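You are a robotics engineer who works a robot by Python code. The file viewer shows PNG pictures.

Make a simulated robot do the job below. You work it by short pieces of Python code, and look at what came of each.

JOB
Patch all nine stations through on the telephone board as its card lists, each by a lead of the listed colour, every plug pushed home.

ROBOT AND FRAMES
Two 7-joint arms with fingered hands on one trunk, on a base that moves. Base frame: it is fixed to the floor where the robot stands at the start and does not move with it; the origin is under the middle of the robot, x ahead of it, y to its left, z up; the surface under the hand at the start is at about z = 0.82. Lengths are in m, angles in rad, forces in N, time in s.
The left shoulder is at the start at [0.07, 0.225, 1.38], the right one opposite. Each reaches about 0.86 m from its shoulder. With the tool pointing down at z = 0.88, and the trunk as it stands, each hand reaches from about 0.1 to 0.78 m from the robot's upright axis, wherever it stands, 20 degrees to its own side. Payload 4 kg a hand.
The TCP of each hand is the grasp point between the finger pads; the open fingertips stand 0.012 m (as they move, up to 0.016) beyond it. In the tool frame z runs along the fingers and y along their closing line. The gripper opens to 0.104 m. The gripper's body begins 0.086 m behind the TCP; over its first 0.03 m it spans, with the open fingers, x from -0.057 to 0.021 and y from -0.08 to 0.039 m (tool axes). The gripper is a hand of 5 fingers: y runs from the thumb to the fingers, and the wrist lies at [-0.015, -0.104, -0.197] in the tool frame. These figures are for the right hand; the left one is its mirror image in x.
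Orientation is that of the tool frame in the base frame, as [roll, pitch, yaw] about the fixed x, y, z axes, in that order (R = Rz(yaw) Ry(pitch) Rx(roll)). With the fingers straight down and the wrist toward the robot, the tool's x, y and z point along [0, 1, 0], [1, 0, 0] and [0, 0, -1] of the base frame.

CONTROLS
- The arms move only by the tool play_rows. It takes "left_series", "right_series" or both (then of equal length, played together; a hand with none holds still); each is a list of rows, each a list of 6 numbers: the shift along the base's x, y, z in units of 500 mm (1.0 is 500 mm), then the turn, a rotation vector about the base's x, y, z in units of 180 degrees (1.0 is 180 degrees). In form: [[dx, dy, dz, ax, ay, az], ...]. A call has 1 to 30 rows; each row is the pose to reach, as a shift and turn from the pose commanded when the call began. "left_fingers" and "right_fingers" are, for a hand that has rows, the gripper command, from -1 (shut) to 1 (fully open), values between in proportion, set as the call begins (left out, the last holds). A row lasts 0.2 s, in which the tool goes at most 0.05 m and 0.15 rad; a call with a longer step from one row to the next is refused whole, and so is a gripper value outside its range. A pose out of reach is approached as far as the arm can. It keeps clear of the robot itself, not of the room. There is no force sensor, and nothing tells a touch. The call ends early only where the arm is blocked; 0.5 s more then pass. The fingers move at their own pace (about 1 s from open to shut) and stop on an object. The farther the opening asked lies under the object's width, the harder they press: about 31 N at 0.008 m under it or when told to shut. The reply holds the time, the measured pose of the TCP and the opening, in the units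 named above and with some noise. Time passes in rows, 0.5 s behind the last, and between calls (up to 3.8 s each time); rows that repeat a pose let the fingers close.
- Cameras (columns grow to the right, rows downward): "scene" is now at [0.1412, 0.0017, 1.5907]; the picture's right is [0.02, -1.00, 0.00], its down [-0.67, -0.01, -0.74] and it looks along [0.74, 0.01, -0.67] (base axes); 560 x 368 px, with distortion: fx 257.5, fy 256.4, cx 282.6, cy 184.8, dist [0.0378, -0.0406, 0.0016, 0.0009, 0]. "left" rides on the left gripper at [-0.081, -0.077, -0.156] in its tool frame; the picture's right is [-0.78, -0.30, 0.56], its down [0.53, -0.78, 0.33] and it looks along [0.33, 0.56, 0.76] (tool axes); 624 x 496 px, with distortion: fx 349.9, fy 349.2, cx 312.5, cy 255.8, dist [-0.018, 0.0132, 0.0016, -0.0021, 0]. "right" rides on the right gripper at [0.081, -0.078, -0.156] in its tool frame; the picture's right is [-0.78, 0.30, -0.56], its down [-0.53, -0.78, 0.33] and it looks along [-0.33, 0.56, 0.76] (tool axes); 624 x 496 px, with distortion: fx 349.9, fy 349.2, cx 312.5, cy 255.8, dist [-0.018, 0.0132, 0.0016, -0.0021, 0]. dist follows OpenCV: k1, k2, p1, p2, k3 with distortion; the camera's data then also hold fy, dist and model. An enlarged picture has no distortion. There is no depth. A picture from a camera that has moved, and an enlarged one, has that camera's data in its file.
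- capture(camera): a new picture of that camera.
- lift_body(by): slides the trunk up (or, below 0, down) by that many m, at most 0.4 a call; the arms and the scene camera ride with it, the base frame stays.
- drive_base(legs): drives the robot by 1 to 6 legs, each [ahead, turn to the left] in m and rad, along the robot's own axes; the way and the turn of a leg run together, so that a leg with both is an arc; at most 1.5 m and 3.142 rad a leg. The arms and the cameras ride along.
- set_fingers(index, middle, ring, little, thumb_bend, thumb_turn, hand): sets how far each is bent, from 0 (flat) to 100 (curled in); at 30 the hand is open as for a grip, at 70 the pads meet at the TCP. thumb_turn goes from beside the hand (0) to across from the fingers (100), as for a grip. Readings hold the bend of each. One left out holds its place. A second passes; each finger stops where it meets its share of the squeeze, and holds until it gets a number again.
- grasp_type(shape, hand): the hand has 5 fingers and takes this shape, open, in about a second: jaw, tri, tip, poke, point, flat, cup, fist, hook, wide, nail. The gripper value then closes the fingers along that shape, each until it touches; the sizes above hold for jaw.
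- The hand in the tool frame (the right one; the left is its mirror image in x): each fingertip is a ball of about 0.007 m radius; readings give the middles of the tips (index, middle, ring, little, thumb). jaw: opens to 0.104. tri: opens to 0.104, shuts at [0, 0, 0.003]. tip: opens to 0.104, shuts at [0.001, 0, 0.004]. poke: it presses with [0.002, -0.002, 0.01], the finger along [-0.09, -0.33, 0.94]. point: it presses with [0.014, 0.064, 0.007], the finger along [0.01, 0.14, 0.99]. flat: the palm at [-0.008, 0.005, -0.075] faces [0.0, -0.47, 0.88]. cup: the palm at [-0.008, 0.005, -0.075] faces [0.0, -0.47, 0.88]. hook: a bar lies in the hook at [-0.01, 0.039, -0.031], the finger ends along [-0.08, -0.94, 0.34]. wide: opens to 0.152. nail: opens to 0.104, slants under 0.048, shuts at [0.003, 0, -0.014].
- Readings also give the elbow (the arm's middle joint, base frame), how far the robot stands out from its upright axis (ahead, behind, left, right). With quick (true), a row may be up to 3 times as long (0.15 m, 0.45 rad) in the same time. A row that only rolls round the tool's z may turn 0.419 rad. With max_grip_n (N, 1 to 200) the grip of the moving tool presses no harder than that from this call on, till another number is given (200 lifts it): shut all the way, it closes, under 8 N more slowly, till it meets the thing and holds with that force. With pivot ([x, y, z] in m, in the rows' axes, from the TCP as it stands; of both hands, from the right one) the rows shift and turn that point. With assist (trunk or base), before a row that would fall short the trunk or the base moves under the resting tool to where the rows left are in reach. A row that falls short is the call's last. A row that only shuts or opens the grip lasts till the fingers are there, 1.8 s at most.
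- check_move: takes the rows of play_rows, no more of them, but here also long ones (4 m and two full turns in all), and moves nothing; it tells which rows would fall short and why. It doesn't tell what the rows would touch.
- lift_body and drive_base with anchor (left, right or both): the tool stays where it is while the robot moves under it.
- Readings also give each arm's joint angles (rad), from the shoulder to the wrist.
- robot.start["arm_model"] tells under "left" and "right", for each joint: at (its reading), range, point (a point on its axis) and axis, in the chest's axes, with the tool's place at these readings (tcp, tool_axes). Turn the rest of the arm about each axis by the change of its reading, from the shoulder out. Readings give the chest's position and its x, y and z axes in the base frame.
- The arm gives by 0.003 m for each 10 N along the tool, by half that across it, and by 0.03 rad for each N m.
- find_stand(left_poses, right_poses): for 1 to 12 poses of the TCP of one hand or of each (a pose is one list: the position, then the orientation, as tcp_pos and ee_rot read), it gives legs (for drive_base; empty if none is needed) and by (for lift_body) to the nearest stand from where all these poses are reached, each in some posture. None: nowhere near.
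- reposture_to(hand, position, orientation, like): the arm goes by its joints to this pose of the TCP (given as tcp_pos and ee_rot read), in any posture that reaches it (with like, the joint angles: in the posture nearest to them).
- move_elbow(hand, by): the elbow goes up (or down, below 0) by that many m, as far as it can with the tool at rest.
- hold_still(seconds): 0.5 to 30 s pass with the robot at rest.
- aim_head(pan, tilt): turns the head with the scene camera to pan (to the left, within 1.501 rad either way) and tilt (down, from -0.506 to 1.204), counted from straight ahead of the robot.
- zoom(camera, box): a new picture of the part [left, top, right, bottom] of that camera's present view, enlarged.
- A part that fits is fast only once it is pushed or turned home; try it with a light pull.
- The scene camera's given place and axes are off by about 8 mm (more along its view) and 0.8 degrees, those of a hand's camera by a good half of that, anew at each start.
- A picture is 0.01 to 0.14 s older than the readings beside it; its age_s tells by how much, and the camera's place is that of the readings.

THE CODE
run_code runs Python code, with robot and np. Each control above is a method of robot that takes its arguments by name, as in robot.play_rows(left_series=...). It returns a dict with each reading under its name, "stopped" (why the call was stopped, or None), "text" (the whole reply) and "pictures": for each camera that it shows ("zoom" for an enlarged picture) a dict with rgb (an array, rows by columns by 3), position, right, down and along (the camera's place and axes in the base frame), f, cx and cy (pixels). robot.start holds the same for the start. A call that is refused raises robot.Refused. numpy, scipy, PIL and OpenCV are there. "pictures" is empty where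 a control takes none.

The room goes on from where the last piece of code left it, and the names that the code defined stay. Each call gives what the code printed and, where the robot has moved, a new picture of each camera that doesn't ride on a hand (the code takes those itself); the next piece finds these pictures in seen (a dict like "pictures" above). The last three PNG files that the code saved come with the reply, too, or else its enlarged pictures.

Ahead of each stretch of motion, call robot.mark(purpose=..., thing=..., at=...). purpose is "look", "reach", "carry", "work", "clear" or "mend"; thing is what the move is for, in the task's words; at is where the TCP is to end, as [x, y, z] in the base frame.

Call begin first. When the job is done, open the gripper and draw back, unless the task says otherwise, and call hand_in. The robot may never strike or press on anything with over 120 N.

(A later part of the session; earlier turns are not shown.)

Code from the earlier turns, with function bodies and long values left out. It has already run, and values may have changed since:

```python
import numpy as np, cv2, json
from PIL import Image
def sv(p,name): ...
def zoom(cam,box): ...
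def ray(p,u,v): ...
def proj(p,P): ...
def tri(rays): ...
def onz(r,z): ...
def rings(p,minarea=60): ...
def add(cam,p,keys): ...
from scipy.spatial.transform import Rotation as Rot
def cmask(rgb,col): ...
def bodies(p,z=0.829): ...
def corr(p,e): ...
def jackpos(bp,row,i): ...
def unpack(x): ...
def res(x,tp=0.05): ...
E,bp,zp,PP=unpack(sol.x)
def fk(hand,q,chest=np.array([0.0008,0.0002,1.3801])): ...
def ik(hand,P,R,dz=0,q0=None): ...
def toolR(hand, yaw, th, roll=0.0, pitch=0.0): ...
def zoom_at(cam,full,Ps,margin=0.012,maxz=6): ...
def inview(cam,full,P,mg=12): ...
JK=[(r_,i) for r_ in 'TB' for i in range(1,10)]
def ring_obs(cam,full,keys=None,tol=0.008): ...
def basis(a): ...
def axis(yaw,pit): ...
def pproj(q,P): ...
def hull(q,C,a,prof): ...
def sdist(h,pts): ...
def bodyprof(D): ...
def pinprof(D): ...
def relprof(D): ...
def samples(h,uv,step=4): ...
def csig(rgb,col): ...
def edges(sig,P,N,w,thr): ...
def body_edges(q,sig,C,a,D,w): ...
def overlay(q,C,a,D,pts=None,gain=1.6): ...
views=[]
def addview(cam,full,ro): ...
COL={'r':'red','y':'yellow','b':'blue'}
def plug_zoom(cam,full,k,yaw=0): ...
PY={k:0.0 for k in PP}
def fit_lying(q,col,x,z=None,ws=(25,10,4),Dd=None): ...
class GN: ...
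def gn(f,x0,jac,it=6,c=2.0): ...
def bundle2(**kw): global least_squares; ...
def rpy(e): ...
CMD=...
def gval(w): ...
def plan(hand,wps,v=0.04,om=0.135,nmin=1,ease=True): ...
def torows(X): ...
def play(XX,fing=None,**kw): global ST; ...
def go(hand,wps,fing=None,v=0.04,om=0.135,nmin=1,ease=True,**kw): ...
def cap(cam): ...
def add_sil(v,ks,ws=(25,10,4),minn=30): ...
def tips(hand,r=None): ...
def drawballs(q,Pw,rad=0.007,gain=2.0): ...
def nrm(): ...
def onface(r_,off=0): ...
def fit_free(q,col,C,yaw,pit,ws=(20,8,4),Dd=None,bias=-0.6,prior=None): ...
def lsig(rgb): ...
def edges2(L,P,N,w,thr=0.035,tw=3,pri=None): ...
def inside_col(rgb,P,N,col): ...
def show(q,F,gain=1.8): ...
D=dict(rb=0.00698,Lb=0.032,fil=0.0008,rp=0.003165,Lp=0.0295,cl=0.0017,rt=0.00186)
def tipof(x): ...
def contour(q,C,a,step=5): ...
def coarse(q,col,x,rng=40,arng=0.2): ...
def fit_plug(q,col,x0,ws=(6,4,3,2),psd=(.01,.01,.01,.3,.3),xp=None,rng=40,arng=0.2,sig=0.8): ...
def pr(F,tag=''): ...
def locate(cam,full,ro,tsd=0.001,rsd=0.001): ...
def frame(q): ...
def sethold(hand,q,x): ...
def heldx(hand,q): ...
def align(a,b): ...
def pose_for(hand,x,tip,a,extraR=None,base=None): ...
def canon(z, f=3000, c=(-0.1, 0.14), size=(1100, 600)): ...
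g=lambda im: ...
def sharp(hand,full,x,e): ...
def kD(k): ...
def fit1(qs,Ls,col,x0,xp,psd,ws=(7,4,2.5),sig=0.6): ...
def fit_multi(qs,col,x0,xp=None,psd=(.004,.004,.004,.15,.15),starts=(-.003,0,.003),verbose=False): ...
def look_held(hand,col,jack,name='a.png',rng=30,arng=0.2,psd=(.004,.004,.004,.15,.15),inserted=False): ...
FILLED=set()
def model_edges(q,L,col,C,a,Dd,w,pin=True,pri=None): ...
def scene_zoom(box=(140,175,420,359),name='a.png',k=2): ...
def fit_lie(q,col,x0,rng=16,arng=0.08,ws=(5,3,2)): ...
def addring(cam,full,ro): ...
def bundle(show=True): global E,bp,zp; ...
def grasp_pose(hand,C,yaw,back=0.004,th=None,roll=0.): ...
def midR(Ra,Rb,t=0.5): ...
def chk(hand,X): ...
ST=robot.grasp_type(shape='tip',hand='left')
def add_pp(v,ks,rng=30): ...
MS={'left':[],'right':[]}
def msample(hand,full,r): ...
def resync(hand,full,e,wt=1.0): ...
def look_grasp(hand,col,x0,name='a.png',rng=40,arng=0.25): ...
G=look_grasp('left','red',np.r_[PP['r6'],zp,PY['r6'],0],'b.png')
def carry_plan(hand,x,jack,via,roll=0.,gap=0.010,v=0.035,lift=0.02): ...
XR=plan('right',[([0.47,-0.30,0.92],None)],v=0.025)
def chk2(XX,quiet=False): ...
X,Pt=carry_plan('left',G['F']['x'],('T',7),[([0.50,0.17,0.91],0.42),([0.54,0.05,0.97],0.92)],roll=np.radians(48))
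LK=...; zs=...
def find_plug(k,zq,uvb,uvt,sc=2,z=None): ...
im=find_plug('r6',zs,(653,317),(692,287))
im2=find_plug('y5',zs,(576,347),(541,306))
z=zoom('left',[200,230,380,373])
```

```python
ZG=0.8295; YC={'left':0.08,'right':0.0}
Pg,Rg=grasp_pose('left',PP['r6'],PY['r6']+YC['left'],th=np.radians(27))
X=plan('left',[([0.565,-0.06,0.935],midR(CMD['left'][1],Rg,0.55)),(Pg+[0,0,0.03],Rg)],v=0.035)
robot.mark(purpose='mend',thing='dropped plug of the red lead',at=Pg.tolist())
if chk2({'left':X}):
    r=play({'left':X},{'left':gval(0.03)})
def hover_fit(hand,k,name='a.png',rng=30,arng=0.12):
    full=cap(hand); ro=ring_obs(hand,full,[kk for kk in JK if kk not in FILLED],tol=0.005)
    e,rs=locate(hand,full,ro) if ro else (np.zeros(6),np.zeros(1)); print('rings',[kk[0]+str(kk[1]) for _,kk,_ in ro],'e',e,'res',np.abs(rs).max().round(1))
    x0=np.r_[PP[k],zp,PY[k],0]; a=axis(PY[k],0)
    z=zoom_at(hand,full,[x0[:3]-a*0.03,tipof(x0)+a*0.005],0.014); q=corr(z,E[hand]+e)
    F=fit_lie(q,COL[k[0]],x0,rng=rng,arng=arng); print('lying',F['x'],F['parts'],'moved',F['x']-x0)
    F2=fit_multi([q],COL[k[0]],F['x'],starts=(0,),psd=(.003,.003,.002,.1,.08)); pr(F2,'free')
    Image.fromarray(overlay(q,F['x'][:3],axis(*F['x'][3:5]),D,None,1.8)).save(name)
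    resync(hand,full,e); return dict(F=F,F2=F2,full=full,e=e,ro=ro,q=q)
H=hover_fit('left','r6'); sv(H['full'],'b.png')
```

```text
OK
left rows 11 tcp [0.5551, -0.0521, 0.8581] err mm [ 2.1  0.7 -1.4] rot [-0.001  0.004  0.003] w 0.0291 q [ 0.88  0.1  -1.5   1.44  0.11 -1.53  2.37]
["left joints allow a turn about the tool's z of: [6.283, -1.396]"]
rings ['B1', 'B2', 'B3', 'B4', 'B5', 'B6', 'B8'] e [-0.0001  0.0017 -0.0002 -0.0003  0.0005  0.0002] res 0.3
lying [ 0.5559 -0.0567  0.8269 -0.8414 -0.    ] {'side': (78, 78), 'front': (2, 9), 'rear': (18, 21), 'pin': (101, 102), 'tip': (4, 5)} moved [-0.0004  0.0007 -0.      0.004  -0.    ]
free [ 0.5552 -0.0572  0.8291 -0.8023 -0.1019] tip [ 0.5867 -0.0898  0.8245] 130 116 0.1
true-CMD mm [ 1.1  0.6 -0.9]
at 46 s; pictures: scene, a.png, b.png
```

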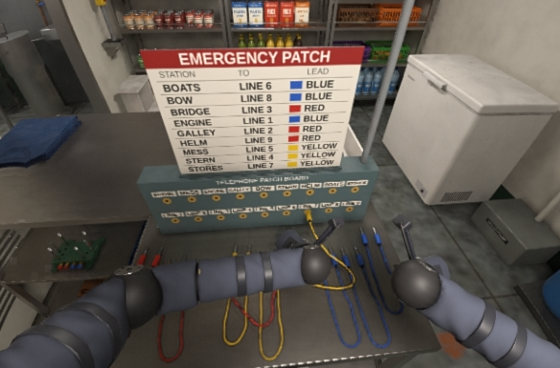

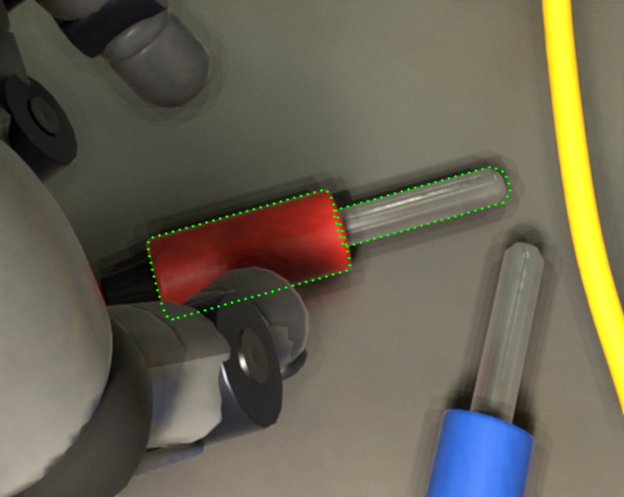

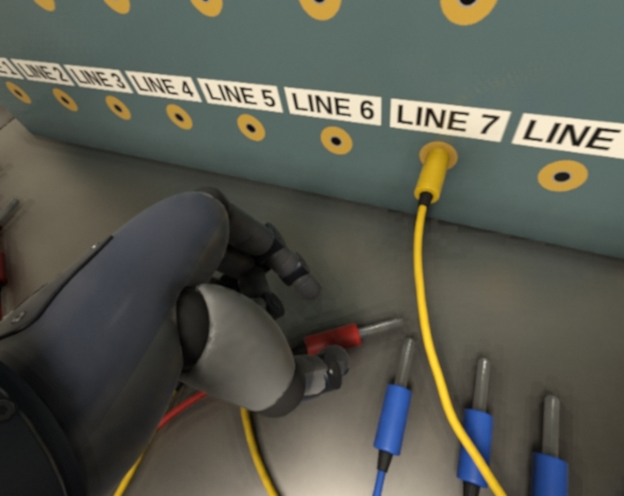

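```python
addring('left',H['full'],H['ro']); bundle(False)
def cam_tcp(hand,full,e): return full['position']+frame(full)@e[:3]-rpy(ST[hand+'_ee_rot'])@np.mean(MS[hand],0)
def loc_now(hand):
    full=cap(hand); ro=ring_obs(hand,full,[kk for kk in JK if kk not in FILLED],tol=0.005); e,rs=locate(hand,full,ro) if ro else (np.zeros(6),np.zeros(1))
    P=cam_tcp(hand,full,e); print('seen tcp',P,'-CMD mm',((P-CMD[hand][0])*1e3).round(1),len(ro)); return full,e
def look_grasp(hand,col,x0,name='a.png',rng=40,arng=0.25):
    full,e=loc_now(hand); a=axis(x0[3],0)
    z=zoom_at(hand,full,[x0[:3]-a*0.03,tipof(x0)+a*0.005],0.012); q=corr(z,E[hand]+e)
    x1=coarse(q,col,x0,rng,arng); F=fit_multi(sharp(hand,full,x1,e),col,x1,xp=x0)
    pr(F,'grasp'); print(' k %.3f'%F['k'],F['parts'],'moved',F['x']-x0)
    P=cam_tcp(hand,full,e); R=rpy(ST[hand+'_ee_rot']); mid=P+R@tips(hand)[[0,4]].mean(0); a=axis(*F['x'][3:5]); d=mid-F['x'][:3]
    print(' pads mid: along %.1f above axis %.1f mm'%(d@a*1e3,(d-a*(d@a))[2]*1e3))
    Image.fromarray(overlay(q,F['x'][:3],axis(*F['x'][3:5]),F['D'],None,1.8)).save(name); sethold(hand,q,F['x'])
    return dict(F=F,q=q,full=full,e=e)
x=H['F2']['x']
Pg,Rg=grasp_pose('left',x[:2],x[3]+YC['left'],th=np.radians(27))
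r=go('left',[(Pg+[0,0,0.012],Rg),(Pg,Rg)],v=0.012); print(tips('left')[[0,4]])
G=look_grasp('left','red',x,'a.png')
```

```text
cost 49.5 544 bp [ 0.6578  0.0557  0.8802  0.1046  0.066   0.0849 -0.0002] zp 0.8273
left rows 4 tcp [0.552, -0.0543, 0.8332] err mm [ 0.4 -1.6  3.7] rot [-0.    -0.001 -0.002] w 0.0292 q [ 0.83  0.07 -1.51  1.35  0.07 -1.51  2.41]
["left joints allow a turn about the tool's z of: [6.283, -1.222]"]
[[ 0.0001  0.0218  0.0041]
 [ 0.0002 -0.0223  0.0033]]
seen tcp [ 0.5523 -0.0536  0.8328] -CMD mm [ 0.7 -0.8  3.3] 5
grasp [ 0.555  -0.0573  0.83   -0.7996 -0.1045] tip [ 0.5865 -0.0898  0.8252] 502 321 0.23
 k 0.993 {'side': (371, 371), 'front': (79, 114), 'rear': (52, 55), 'pin': (291, 291), 'tip': (30, 30)} moved [-0.0002 -0.0001  0.0008  0.0027 -0.0026]
 pads mid: along -3.0 above axis -0.9 mm
at 47 s; pictures: scene, a.png
```

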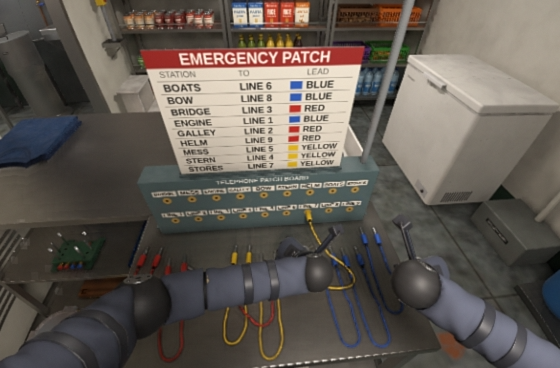

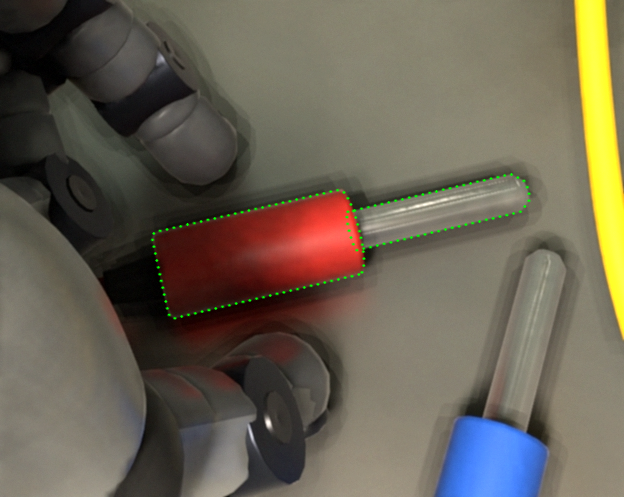

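```python
X=np.zeros((3,6)); X[:,2]=0.0025
r=play({'left':X},{'left':-1},max_grip_n=10); print(tips('left')[[0,4]],r['time_s'])
G=look_grasp('left','red',G['F']['x'],'a.png')
robot.mark(purpose='carry',thing='red plug to HELM',at=(jackpos(bp,'T',7)-nrm()*0.06).tolist())
r=go('left',[(CMD['left'][0]+[0,0,0.03],None)],v=0.012); print(tips('left')[[0,4]],r['time_s'])
x0=G['F']['x'].copy(); x0[2]+=0.029
G2=look_grasp('left','red',x0,'b.png')
```

```text
left rows 3 tcp [0.5519, -0.0544, 0.8335] err mm [ 0.3 -1.7  1.5] rot [-0.002  0.003  0.001] w 0.0073 q [ 0.83  0.07 -1.51  1.36  0.07 -1.51  2.41]
["left joints allow a turn about the tool's z of: [6.283, -1.222]"]
[[-0.001   0.0097  0.0034]
 [-0.0014 -0.0145  0.0032]] 48.6
seen tcp [ 0.5518 -0.0537  0.8327] -CMD mm [ 0.2 -1.   0.7] 5
grasp [ 0.5536 -0.0582  0.8298 -0.7701 -0.0825] tip [ 0.5861 -0.0898  0.826 ] 360 326 0.22
 k 0.987 {'side': (243, 254), 'front': (79, 102), 'rear': (38, 42), 'pin': (297, 297), 'tip': (29, 29)} moved [-0.0014 -0.0009 -0.0002  0.0295  0.022 ]
 pads mid: along -1.8 above axis 0.4 mm
left rows 4 tcp [0.5503, -0.0543, 0.8624] err mm [-1.3 -1.6  0.4] rot [-0.     0.003 -0.   ] w 0.0077 q [ 0.87  0.08 -1.49  1.44  0.1  -1.58  2.39]
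["left joints allow a turn about the tool's z of: [6.283, -1.396]"]
[[-0.001   0.0097  0.0034]
 [-0.0001 -0.0143  0.0031]] 49.9
seen tcp [ 0.5506 -0.054   0.8623] -CMD mm [-1.  -1.3  0.3] 7
grasp [ 0.5521 -0.0589  0.8589 -0.7847 -0.0643] tip [ 0.5842 -0.091   0.856 ] 370 315 0.18
 k 0.984 {'side': (242, 248), 'front': (99, 109), 'rear': (29, 30), 'pin': (299, 299), 'tip': (16, 21)} moved [-0.0015 -0.0007  0.0001 -0.0146  0.0182]
 pads mid: along -2.4 above axis 0.6 mm
at 50 s; pictures: scene, a.png, b.png
```

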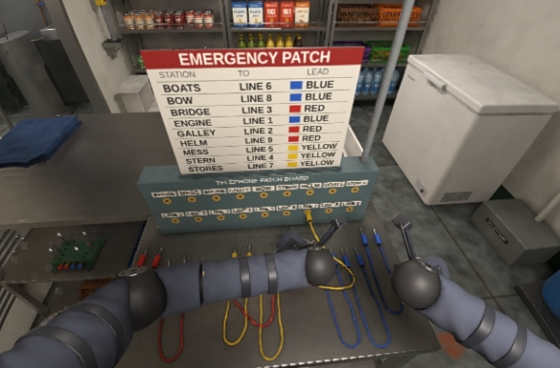

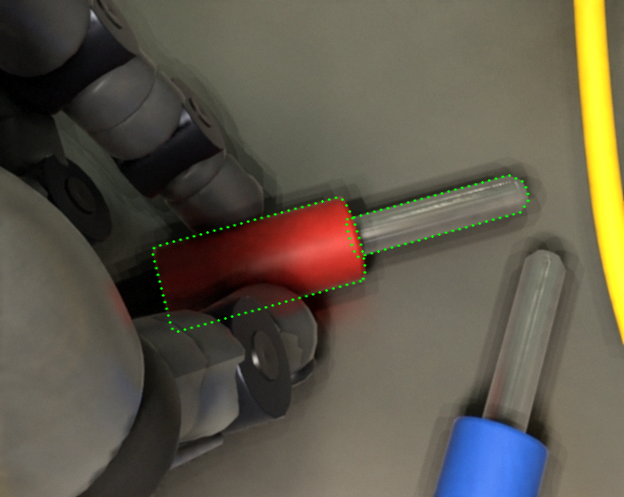

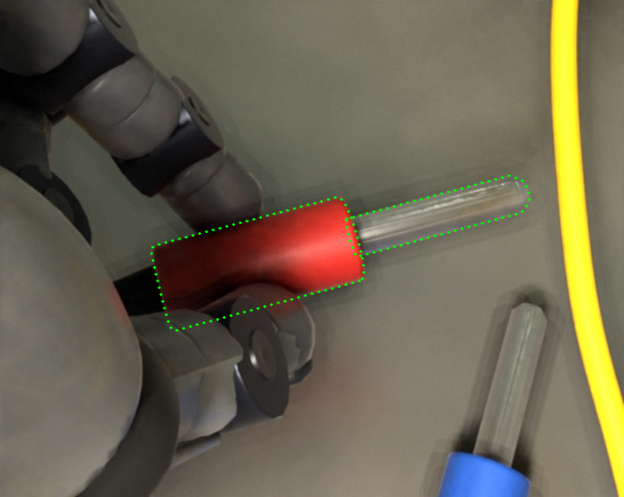

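```python
X,Pt=carry_plan('left',G2['F']['x'],('T',7),[([0.56,-0.06,0.935],0.55)],roll=np.radians(45),lift=0.015)
if chk2({'left':X}):
    r=play({'left':X}); print(tips('left')[[0,4]])
    LK=look_held('left','red',('T',7),rng=50,arng=0.3); sv(LK['full'],'b.png'); zs=scene_zoom(name='c.png')
```

```text
OK
left rows 11 tcp [0.6114, -0.0789, 0.9656] err mm [ 0.4 -1.8  1.2] rot [0.002 0.    0.001] w 0.0078 q [ 0.87 -0.07 -0.94  1.31  0.34 -1.68  3.  ]
["left joints allow a turn about the tool's z of: [4.363, -0.349]"]
[[-0.001   0.0097  0.0034]
 [-0.0012 -0.0143  0.0035]]
rings ['T5', 'T6', 'T7', 'T8', 'B5', 'B6', 'B8', 'B9'] e [-0.0005 -0.0006 -0.0005  0.      0.0006  0.0011] res 0.5
held [ 0.6166 -0.0816  0.9641  0.1123 -0.005 ] tip [ 0.6619 -0.0765  0.9639] 358 236 0.32
 k 0.973 {'side': (236, 243), 'front': (91, 110), 'rear': (31, 37), 'pin': (209, 265), 'tip': (27, 27)} change in hand [ 0.0004  0.0002 -0.0001  0.007  -0.0074]
 tip-jack mm: along -9.8 left 0.1 up -1.3 | yaw err 0.008 pitch -0.005
at 53 s; pictures: scene, a.png, b.png, c.png
```

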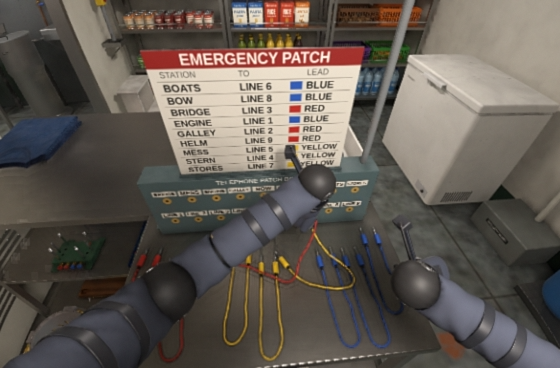

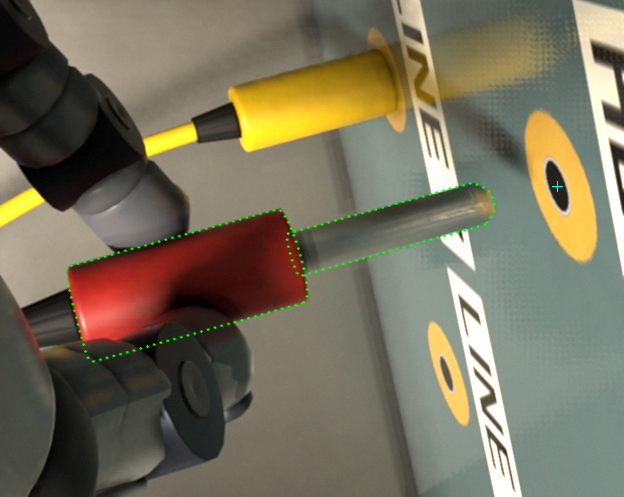

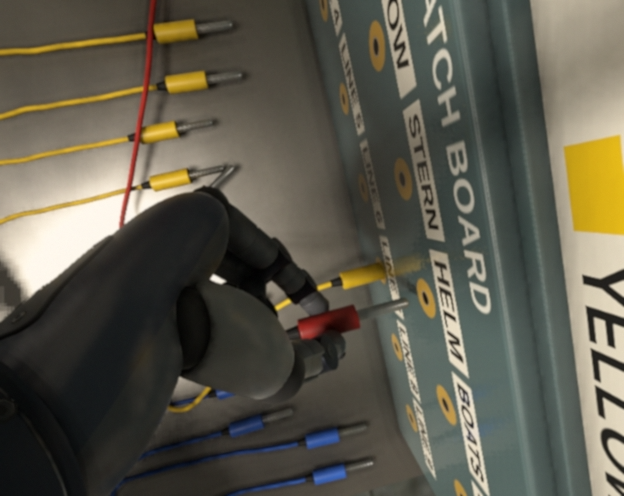

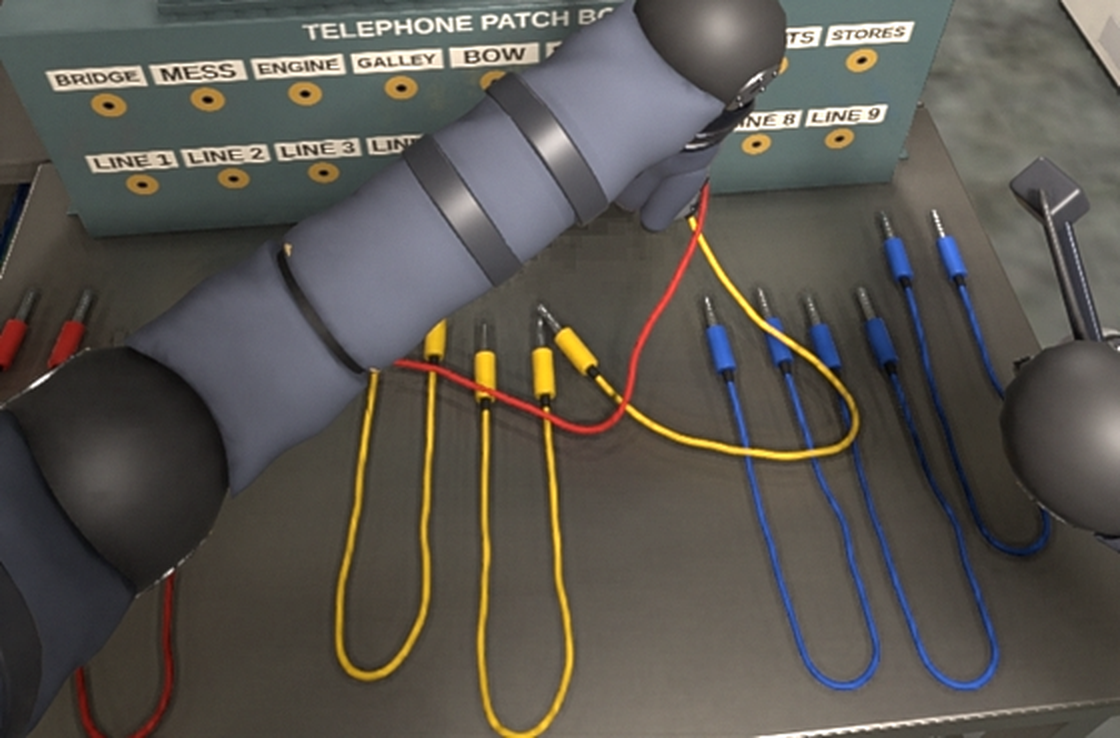

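```python
def gap_of(LK,jack):
    n=nrm(); d=tipof(LK['F']['x'])-jackpos(bp,*jack); return d@n
def enter(hand,col,jack,LK,depth=0.006):
    n=nrm(); J=jackpos(bp,*jack); Pa,Ra=pose_for(hand,LK['F']['x'],J-n*0.003,n)
    robot.mark(purpose='work',thing='%s plug into %s'%(col,JN(jack)),at=(Pa+n*0.033).tolist())
    r=go(hand,[(Pa,Ra),(Pa+n*(0.003+depth),Ra)],v=0.0055,ease=False)
    return look_held(hand,col,jack,inserted=True,rng=24,arng=0.12)
def JN(j): return ('LINE %d'%j[1]) if j[0]=='B' else ['BRIDGE','MESS','ENGINE','GALLEY','BOW','STERN','HELM','BOATS','STORES'][j[1]-1]
def push(hand,col,jack,LK,over=0.008,grip=200,piv=0.,name='a.png'):
    n=nrm(); J=jackpos(bp,*jack); x=LK['F']['x']; P0,R0_=CMD[hand]
    d=x[:3]-J; lat=d-n*(d@n); dist=0.030-gap_of(LK,jack)+over
    P1=P0+n*dist-0.6*lat; R1=R0_
    if piv:
        dR=Rot.from_rotvec(np.cross(n,[0,0,1.])*piv).as_matrix(); c=P1+R0_[:,2]*0.0037; P1=c+dR@(P1-c); R1=dR@R0_
    X=plan(hand,[(P1,R1)],v=0.008,om=0.05)
    X=np.r_[X,X[-1:],X[-1:]-np.r_[n*(over-0.0015),0,0,0]]
    r=play({hand:X},max_grip_n=grip); print(tips(hand)[[0,4]])
    return look_held(hand,col,jack,inserted=True,rng=40,arng=0.12,name=name)
LK=enter('left','red',('T',7),LK)
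if gap_of(LK,('T',7))>0.004:
    LK=push('left','red',('T',7),LK,name='b.png')
```

```text
left rows 3 tcp [0.6263, -0.0765, 0.9655] err mm [-0.4 -1.4  0. ] rot [ 0.003  0.003 -0.001] w 0.0079 q [ 0.94 -0.05 -1.    1.25  0.42 -1.63  3.01]
["left joints allow a turn about the tool's z of: [4.014, -0.349]"]
rings ['T5', 'T6', 'T8', 'B5', 'B6', 'B8', 'B9'] e [-0.0008 -0.0015 -0.0002  0.0001 -0.0001 -0.0009] res 1.1
held [ 0.6317 -0.0797  0.9642  0.1202  0.0581] tip [ 0.6768 -0.0743  0.9668] 368 182 0.26
 k 0.974 {'side': (239, 247), 'front': (91, 108), 'rear': (38, 42), 'pin': (182, 234), 'tip': (0, 0)} change in hand [ 0.0002 -0.0002 -0.0005  0.0174  0.0623]
 tip-jack mm: along 5.3 left 0.7 up 1.7 | yaw err 0.016 pitch 0.058
left rows 8 tcp [0.6524, -0.0749, 0.9677] err mm [-0.3 -2.5  1.6] rot [-0.001  0.007 -0.004] w 0.0054 q [ 1.03 -0.05 -1.06  1.13  0.52 -1.55  3.  ]
["left joints allow a turn about the tool's z of: [3.491, -0.524]"]
[[-0.0005  0.0094  0.004 ]
 [ 0.0005 -0.0125  0.0027]]
rings ['T8'] e [-0.0009 -0.0008  0.0005  0.0002 -0.0002  0.    ] res 0.0
held [ 0.6561 -0.0769  0.965   0.1082  0.0562] tip [ 0.7012 -0.072   0.9676] 307 0 0.17
 k 0.976 {'side': (183, 196), 'front': (92, 103), 'rear': (32, 32), 'pin': (0, 0), 'tip': (0, 0)} change in hand [-0.0016  0.0001 -0.0011 -0.0108 -0.0013]
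 tip-jack mm: along 29.9 left 0.5 up 2.4 | yaw err 0.004 pitch 0.056
at 55 s; pictures: scene, a.png, b.png
```

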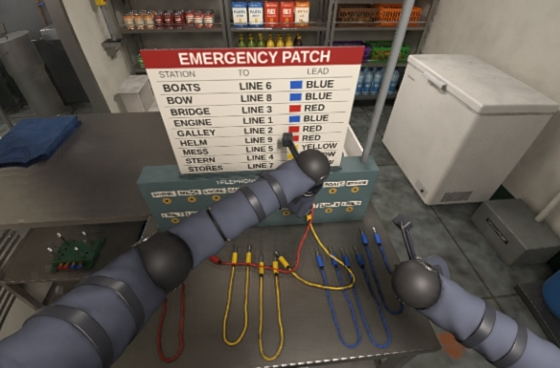

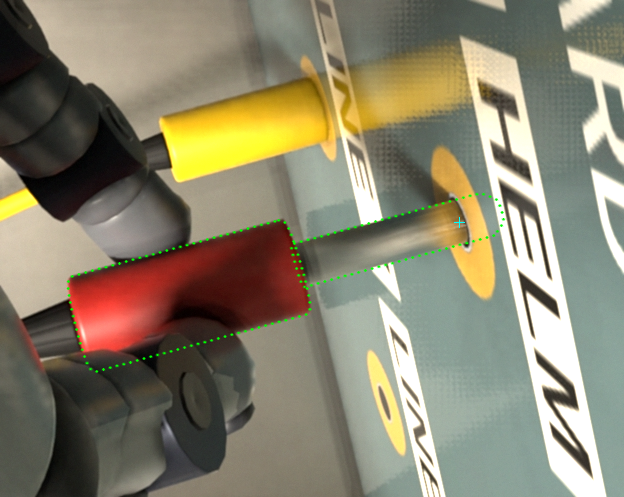

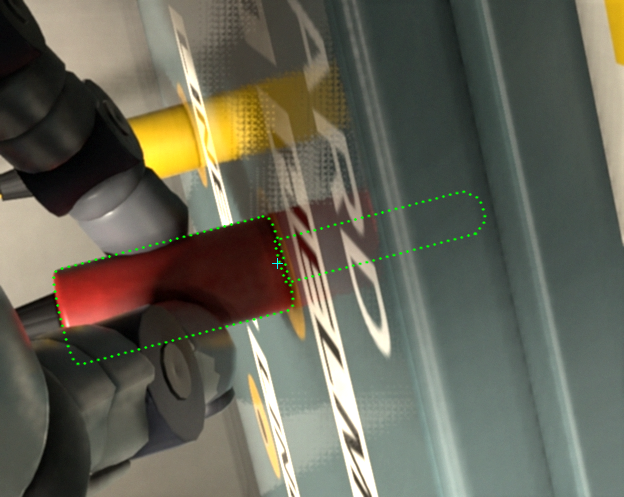

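```python
def release(hand,jack,col,wps,v=0.04,w=0.032,other=None,back=0.035):
    FILLED.add(jack); P0,R0_=CMD[hand]
    X=plan(hand,[(P0-R0_[:,2]*back,R0_)]+wps,v=v); X=np.r_[np.zeros((1,6)),X]
    XX={hand:X}; XX.update(other or {})
    if not chk2(XX): FILLED.discard(jack); return None
    robot.mark(purpose='clear',thing='%s plug in %s'%(col,JN(jack)),at=(P0+X[-1,:3]).tolist())
    return play(XX,{hand:gval(w)})
R0_=CMD['left'][1]; Rn=toolR('left',0.05,np.radians(30))
r=release('left',('T',7),'red',[([0.56,0.08,0.99],R0_),([0.52,0.26,0.94],midR(R0_,Rn,0.6)),([0.51,0.37,0.90],Rn)],v=0.045)
zs=scene_zoom(name='c.png')
```

```text
OK
left rows 14 tcp [0.5094, 0.3703, 0.901] err mm [-0.6  0.3  1. ] rot [-0.001 -0.001 -0.   ] w 0.0331 q [ 0.61  0.95 -1.09  1.92  0.22 -1.71  2.68]
["left joints allow a turn about the tool's z of: [2.269, -0.873]"]
at 60 s; pictures: scene, c.png
```

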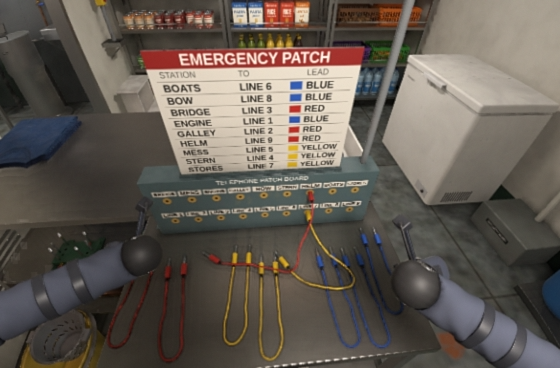

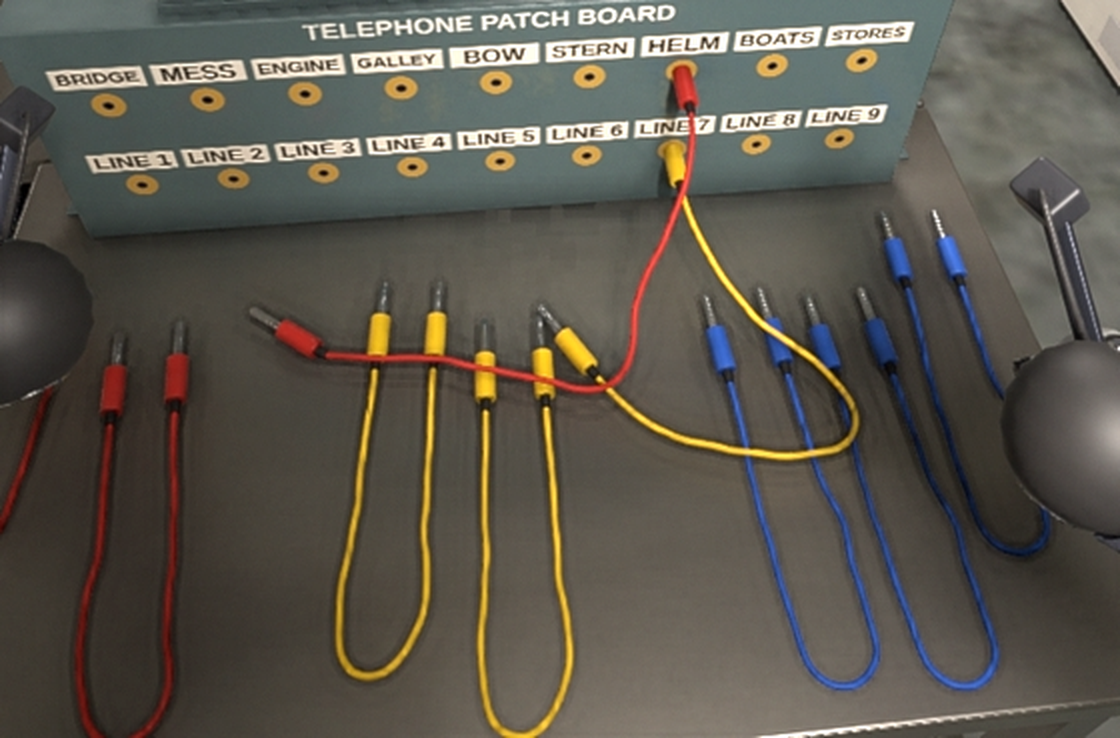

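```python
TH=np.radians(30); ZG=0.8322
im=find_plug('r5',zs,(298,337),(251,310)); find_plug('b1',zs,(720,348),(707,296)); find_plug('b2',zs,(777,340),(760,287))
Pg,Rg=grasp_pose('right',PP['b1'],PY['b1'])
X=plan('right',[(Pg+[-0.02,-0.06,0.07],midR(CMD['right'][1],Rg,0.8)),(Pg+[-0.005,0,0.035],Rg)],v=0.04)
if chk2({'right':X}):
    robot.mark(purpose='reach',thing='plug of a blue lead',at=Pg.tolist())
    r=play({'right':X},{'right':gval(0.027)})
    H=hover_fit('right','b1'); sv(H['full'],'b.png')
```

```text
r5 [ 0.5365  0.1923  0.8273  1.0368 -0.    ] {'side': (40, 40), 'front': (12, 12), 'rear': (4, 4), 'pin': (28, 28), 'tip': (5, 5)}
b1 [ 0.5324 -0.105   0.8273  0.1603 -0.    ] {'side': (42, 42), 'front': (11, 11), 'rear': (4, 4), 'pin': (26, 26), 'tip': (2, 2)}
b2 [ 0.5389 -0.1457  0.8273  0.1611 -0.    ] {'side': (29, 30), 'front': (7, 7), 'rear': (5, 5), 'pin': (26, 26), 'tip': (2, 2)}
OK
right rows 7 tcp [0.5228, -0.1074, 0.8654] err mm [ 1.  -0.5 -1.8] rot [-0.001 -0.003 -0.002] w 0.0257 q [ 0.49  0.23 -1.04  1.67 -0.27 -1.89  2.44]
["right joints allow a turn about the tool's z of: [0.698, -6.283]"]
rings ['B8', 'B9'] e [-0.0007  0.0006  0.0006 -0.0002 -0.0002 -0.0002] res 0.1
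lying [ 0.5324 -0.1052  0.8273  0.1628 -0.    ] {'side': (84, 84), 'front': (30, 31), 'rear': (18, 18), 'pin': (102, 102), 'tip': (16, 16)} moved [-0.     -0.0002 -0.      0.0026 -0.    ]
free [ 0.5324 -0.1052  0.8272  0.1617 -0.0031] tip [ 0.5773 -0.0979  0.8271] 133 118 0.08
true-CMD mm [ 1.   0.1 -2.2]
at 61 s; pictures: scene, a.png, b.png
```

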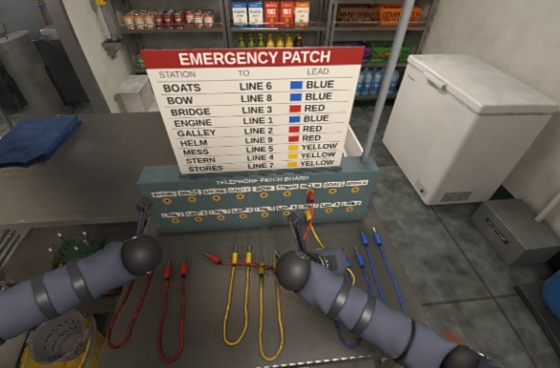

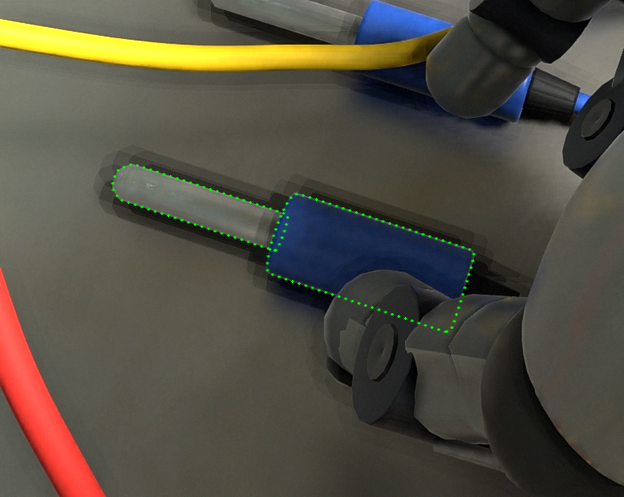

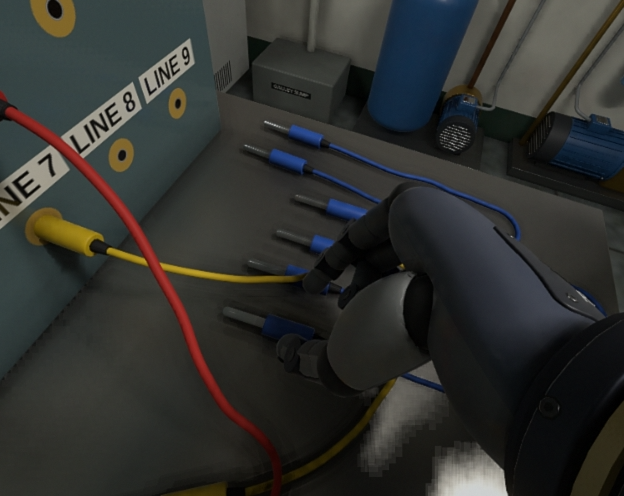

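```python
def pick(hand,k,x,th=None,back=0.004,force=7,roll=0.,zg=None,lift=None):
    col=COL[k[0]]
    Pg,Rg=grasp_pose(hand,x[:2],x[3]+YC[hand],back=back,th=th,roll=roll)
    if zg: Pg[2]=zg
    r=go(hand,[(Pg+[0,0,0.010],Rg),(Pg,Rg)],v=0.015)
    r=play({hand:np.zeros((2,6))},{hand:-1},max_grip_n=force); print(tips(hand)[[0,4]],r['time_s'])
    return look_grasp(hand,col,x,'a.png')
G=pick('right','b1',H['F']['x'])
robot.mark(purpose='carry',thing='blue plug to ENGINE',at=(jackpos(bp,'T',3)-nrm()*0.06).tolist())
r=go('right',[(CMD['right'][0]+[0,0,0.03],None)],v=0.01); print(tips('right')[[0,4]],r['time_s'])
x0=G['F']['x'].copy(); x0[2]+=0.029
G2=look_grasp('right','blue',x0,'b.png')
```

```text
right rows 4 tcp [0.5267, -0.1072, 0.8335] err mm [-0.  -0.1  1.3] rot [ 0.    -0.002 -0.005] w 0.0257 q [ 0.47  0.22 -1.04  1.57 -0.29 -1.8   2.48]
["right joints allow a turn about the tool's z of: [1.222, -6.283]"]
right rows 2 tcp [0.5268, -0.1071, 0.8337] err mm [0.1 0.  1.5] rot [ 0.    -0.002 -0.005] w 0.0082 q [ 0.47  0.22 -1.04  1.57 -0.29 -1.8   2.47]
["right joints allow a turn about the tool's z of: [1.222, -6.283]"]
[[ 0.001   0.0103  0.0037]
 [ 0.0001 -0.0123  0.0031]] 64.2
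seen tcp [ 0.5262 -0.1081  0.833 ] -CMD mm [-0.5 -1.   0.8] 2
grasp [ 0.532  -0.1052  0.8282  0.1995 -0.0117] tip [ 0.5766 -0.0962  0.8277] 316 318 0.31
 k 0.993 {'side': (207, 230), 'front': (80, 104), 'rear': (29, 32), 'pin': (290, 290), 'tip': (28, 28)} moved [-0.0003 -0.      0.001   0.0367 -0.0117]
 pads mid: along -4.1 above axis 2.0 mm
right rows 5 tcp [0.5277, -0.1075, 0.8628] err mm [ 1.  -0.4  0.6] rot [ 0.001 -0.002 -0.001] w 0.0078 q [ 0.5   0.23 -1.04  1.66 -0.26 -1.88  2.44]
["right joints allow a turn about the tool's z of: [0.873, -6.283]"]
[[ 0.001   0.0103  0.0037]
 [ 0.0001 -0.0123  0.0031]] 65.7
seen tcp [ 0.5265 -0.1073  0.8627] -CMD mm [-0.2 -0.2  0.5] 2
grasp [ 0.5318 -0.1047  0.8576  0.1946  0.0173] tip [ 0.5765 -0.0959  0.8584] 286 346 0.34
 k 0.992 {'side': (182, 217), 'front': (85, 103), 'rear': (19, 31), 'pin': (318, 318), 'tip': (28, 28)} moved [-0.0002  0.0005  0.0003 -0.0049  0.029 ]
 pads mid: along -3.5 above axis 2.5 mm
at 66 s; pictures: scene, a.png, b.png
```

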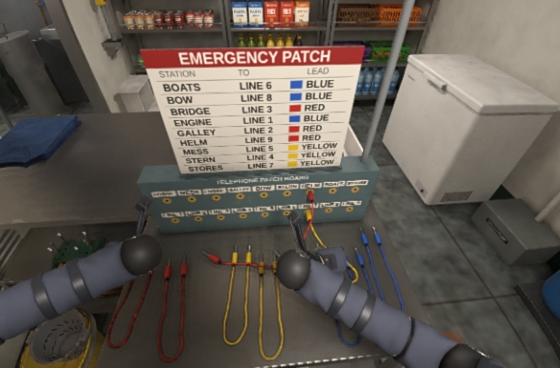

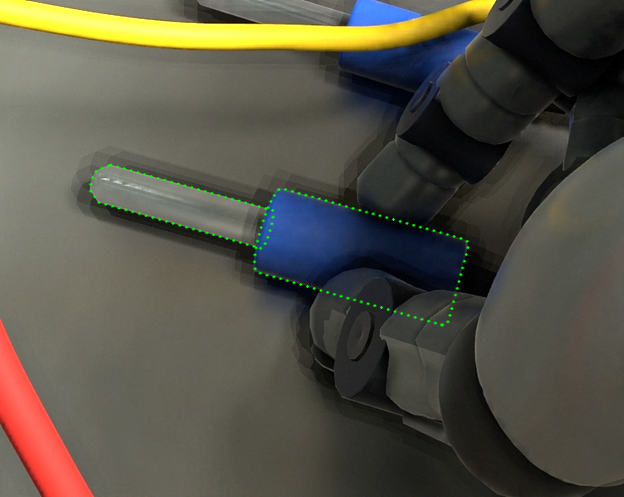

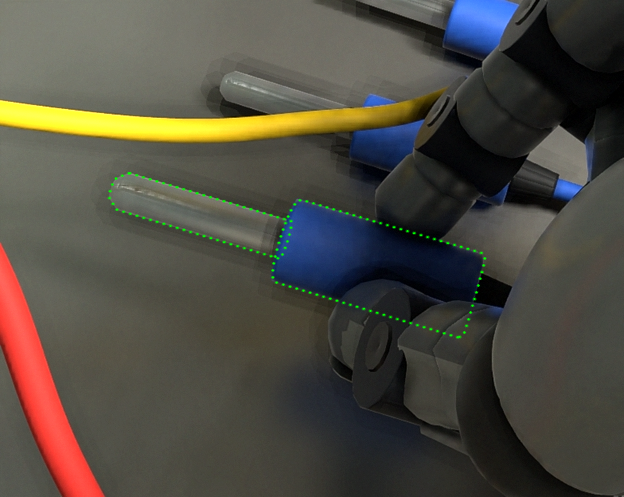

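```python
ok=False
for ro in (55,62,70):
    X,Pt=carry_plan('right',G2['F']['x'],('T',3),[([0.495,-0.10,0.93],0.35),([0.50,0.02,0.975],0.9)],roll=np.radians(ro),lift=0.012,v=0.03); print(ro,len(X))
    if chk2({'right':X}): ok=True; break
if ok:
    r=play({'right':X}); print(tips('right')[[0,4]])
    zs=scene_zoom(name='c.png')
    if r['right_grip_width']>0.003:
        LK=look_held('right','blue',('T',3),rng=60,arng=0.35); sv(LK['full'],'b.png')
```

```text
55 16
OK
right rows 16 tcp [0.5831, 0.1748, 0.9681] err mm [-0.9 -1.1  1.4] rot [-0.003 -0.003 -0.   ] w 0.0074 q [ 0.92 -0.1  -1.08  1.27  0.57 -1.41  2.95]
["right joints allow a turn about the tool's z of: [0.524, -2.793]"]
[[ 0.0005  0.0103  0.0036]
 [-0.0014 -0.012   0.0032]]
rings ['T1', 'T2', 'T3', 'T4', 'B1', 'B2', 'B4', 'B5'] e [-0.0002  0.0015 -0.0013 -0.0002  0.0014 -0.001 ] res 0.4
held [0.5813 0.1856 0.9649 0.3117 0.0228] tip [0.6246 0.1995 0.9659] 2 12 0.3
 k 0.988 {'side': (2, 2), 'front': (0, 0), 'rear': (0, 0), 'pin': (0, 0), 'tip': (12, 14)} change in hand [-0.0069  0.0038  0.0006  0.2031  0.0181]
 tip-jack mm: along -17.9 left 14.6 up 0.7 | yaw err 0.207 pitch 0.023
at 70 s; pictures: scene, c.png, a.png, b.png
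```

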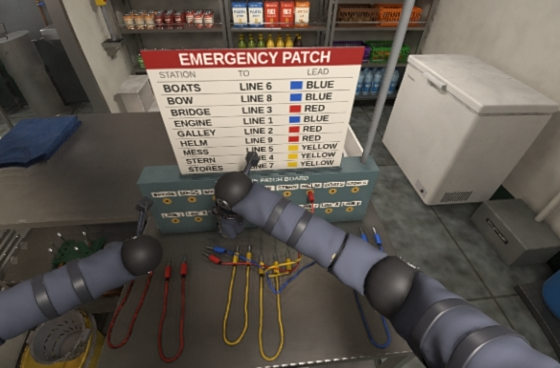

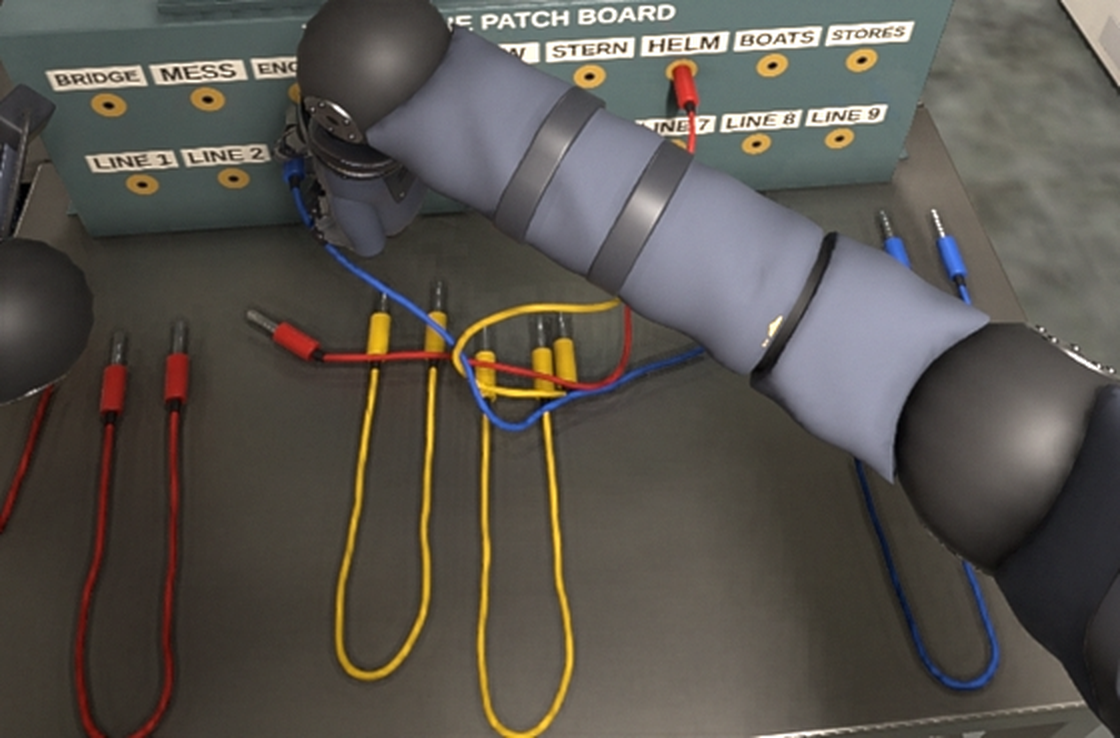

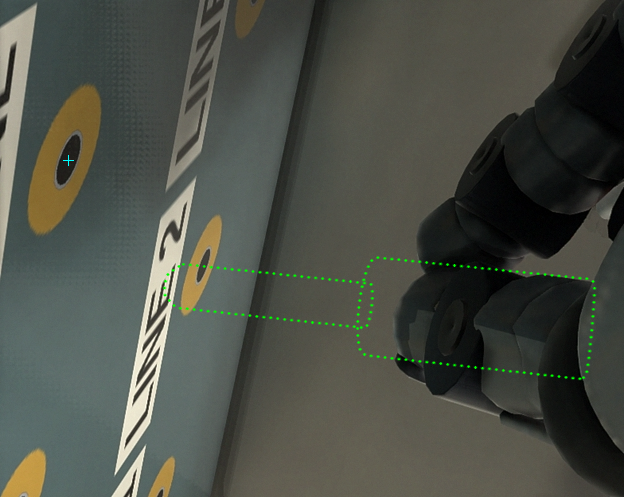

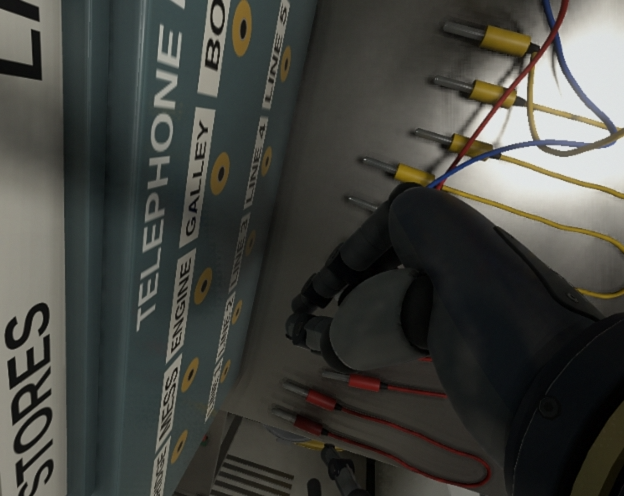

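```python
z=zoom('scene',[195,185,288,246]); Image.fromarray(np.clip(z['rgb']*1.6,0,255).astype(np.uint8)).resize((1120,738),Image.LANCZOS).save('a.png')
z=zoom('scene',[190,225,330,317]); Image.fromarray(np.clip(z['rgb']*1.4,0,255).astype(np.uint8)).resize((1400,922),Image.LANCZOS).save('b.png')
Image.fromarray(np.clip(zs['rgb'][40:150,110:230]*1.6,0,255).astype(np.uint8)).resize((840,770),Image.LANCZOS).save('c.png')
```

```text
at 70 s; pictures: a.png, b.png, c.png
```

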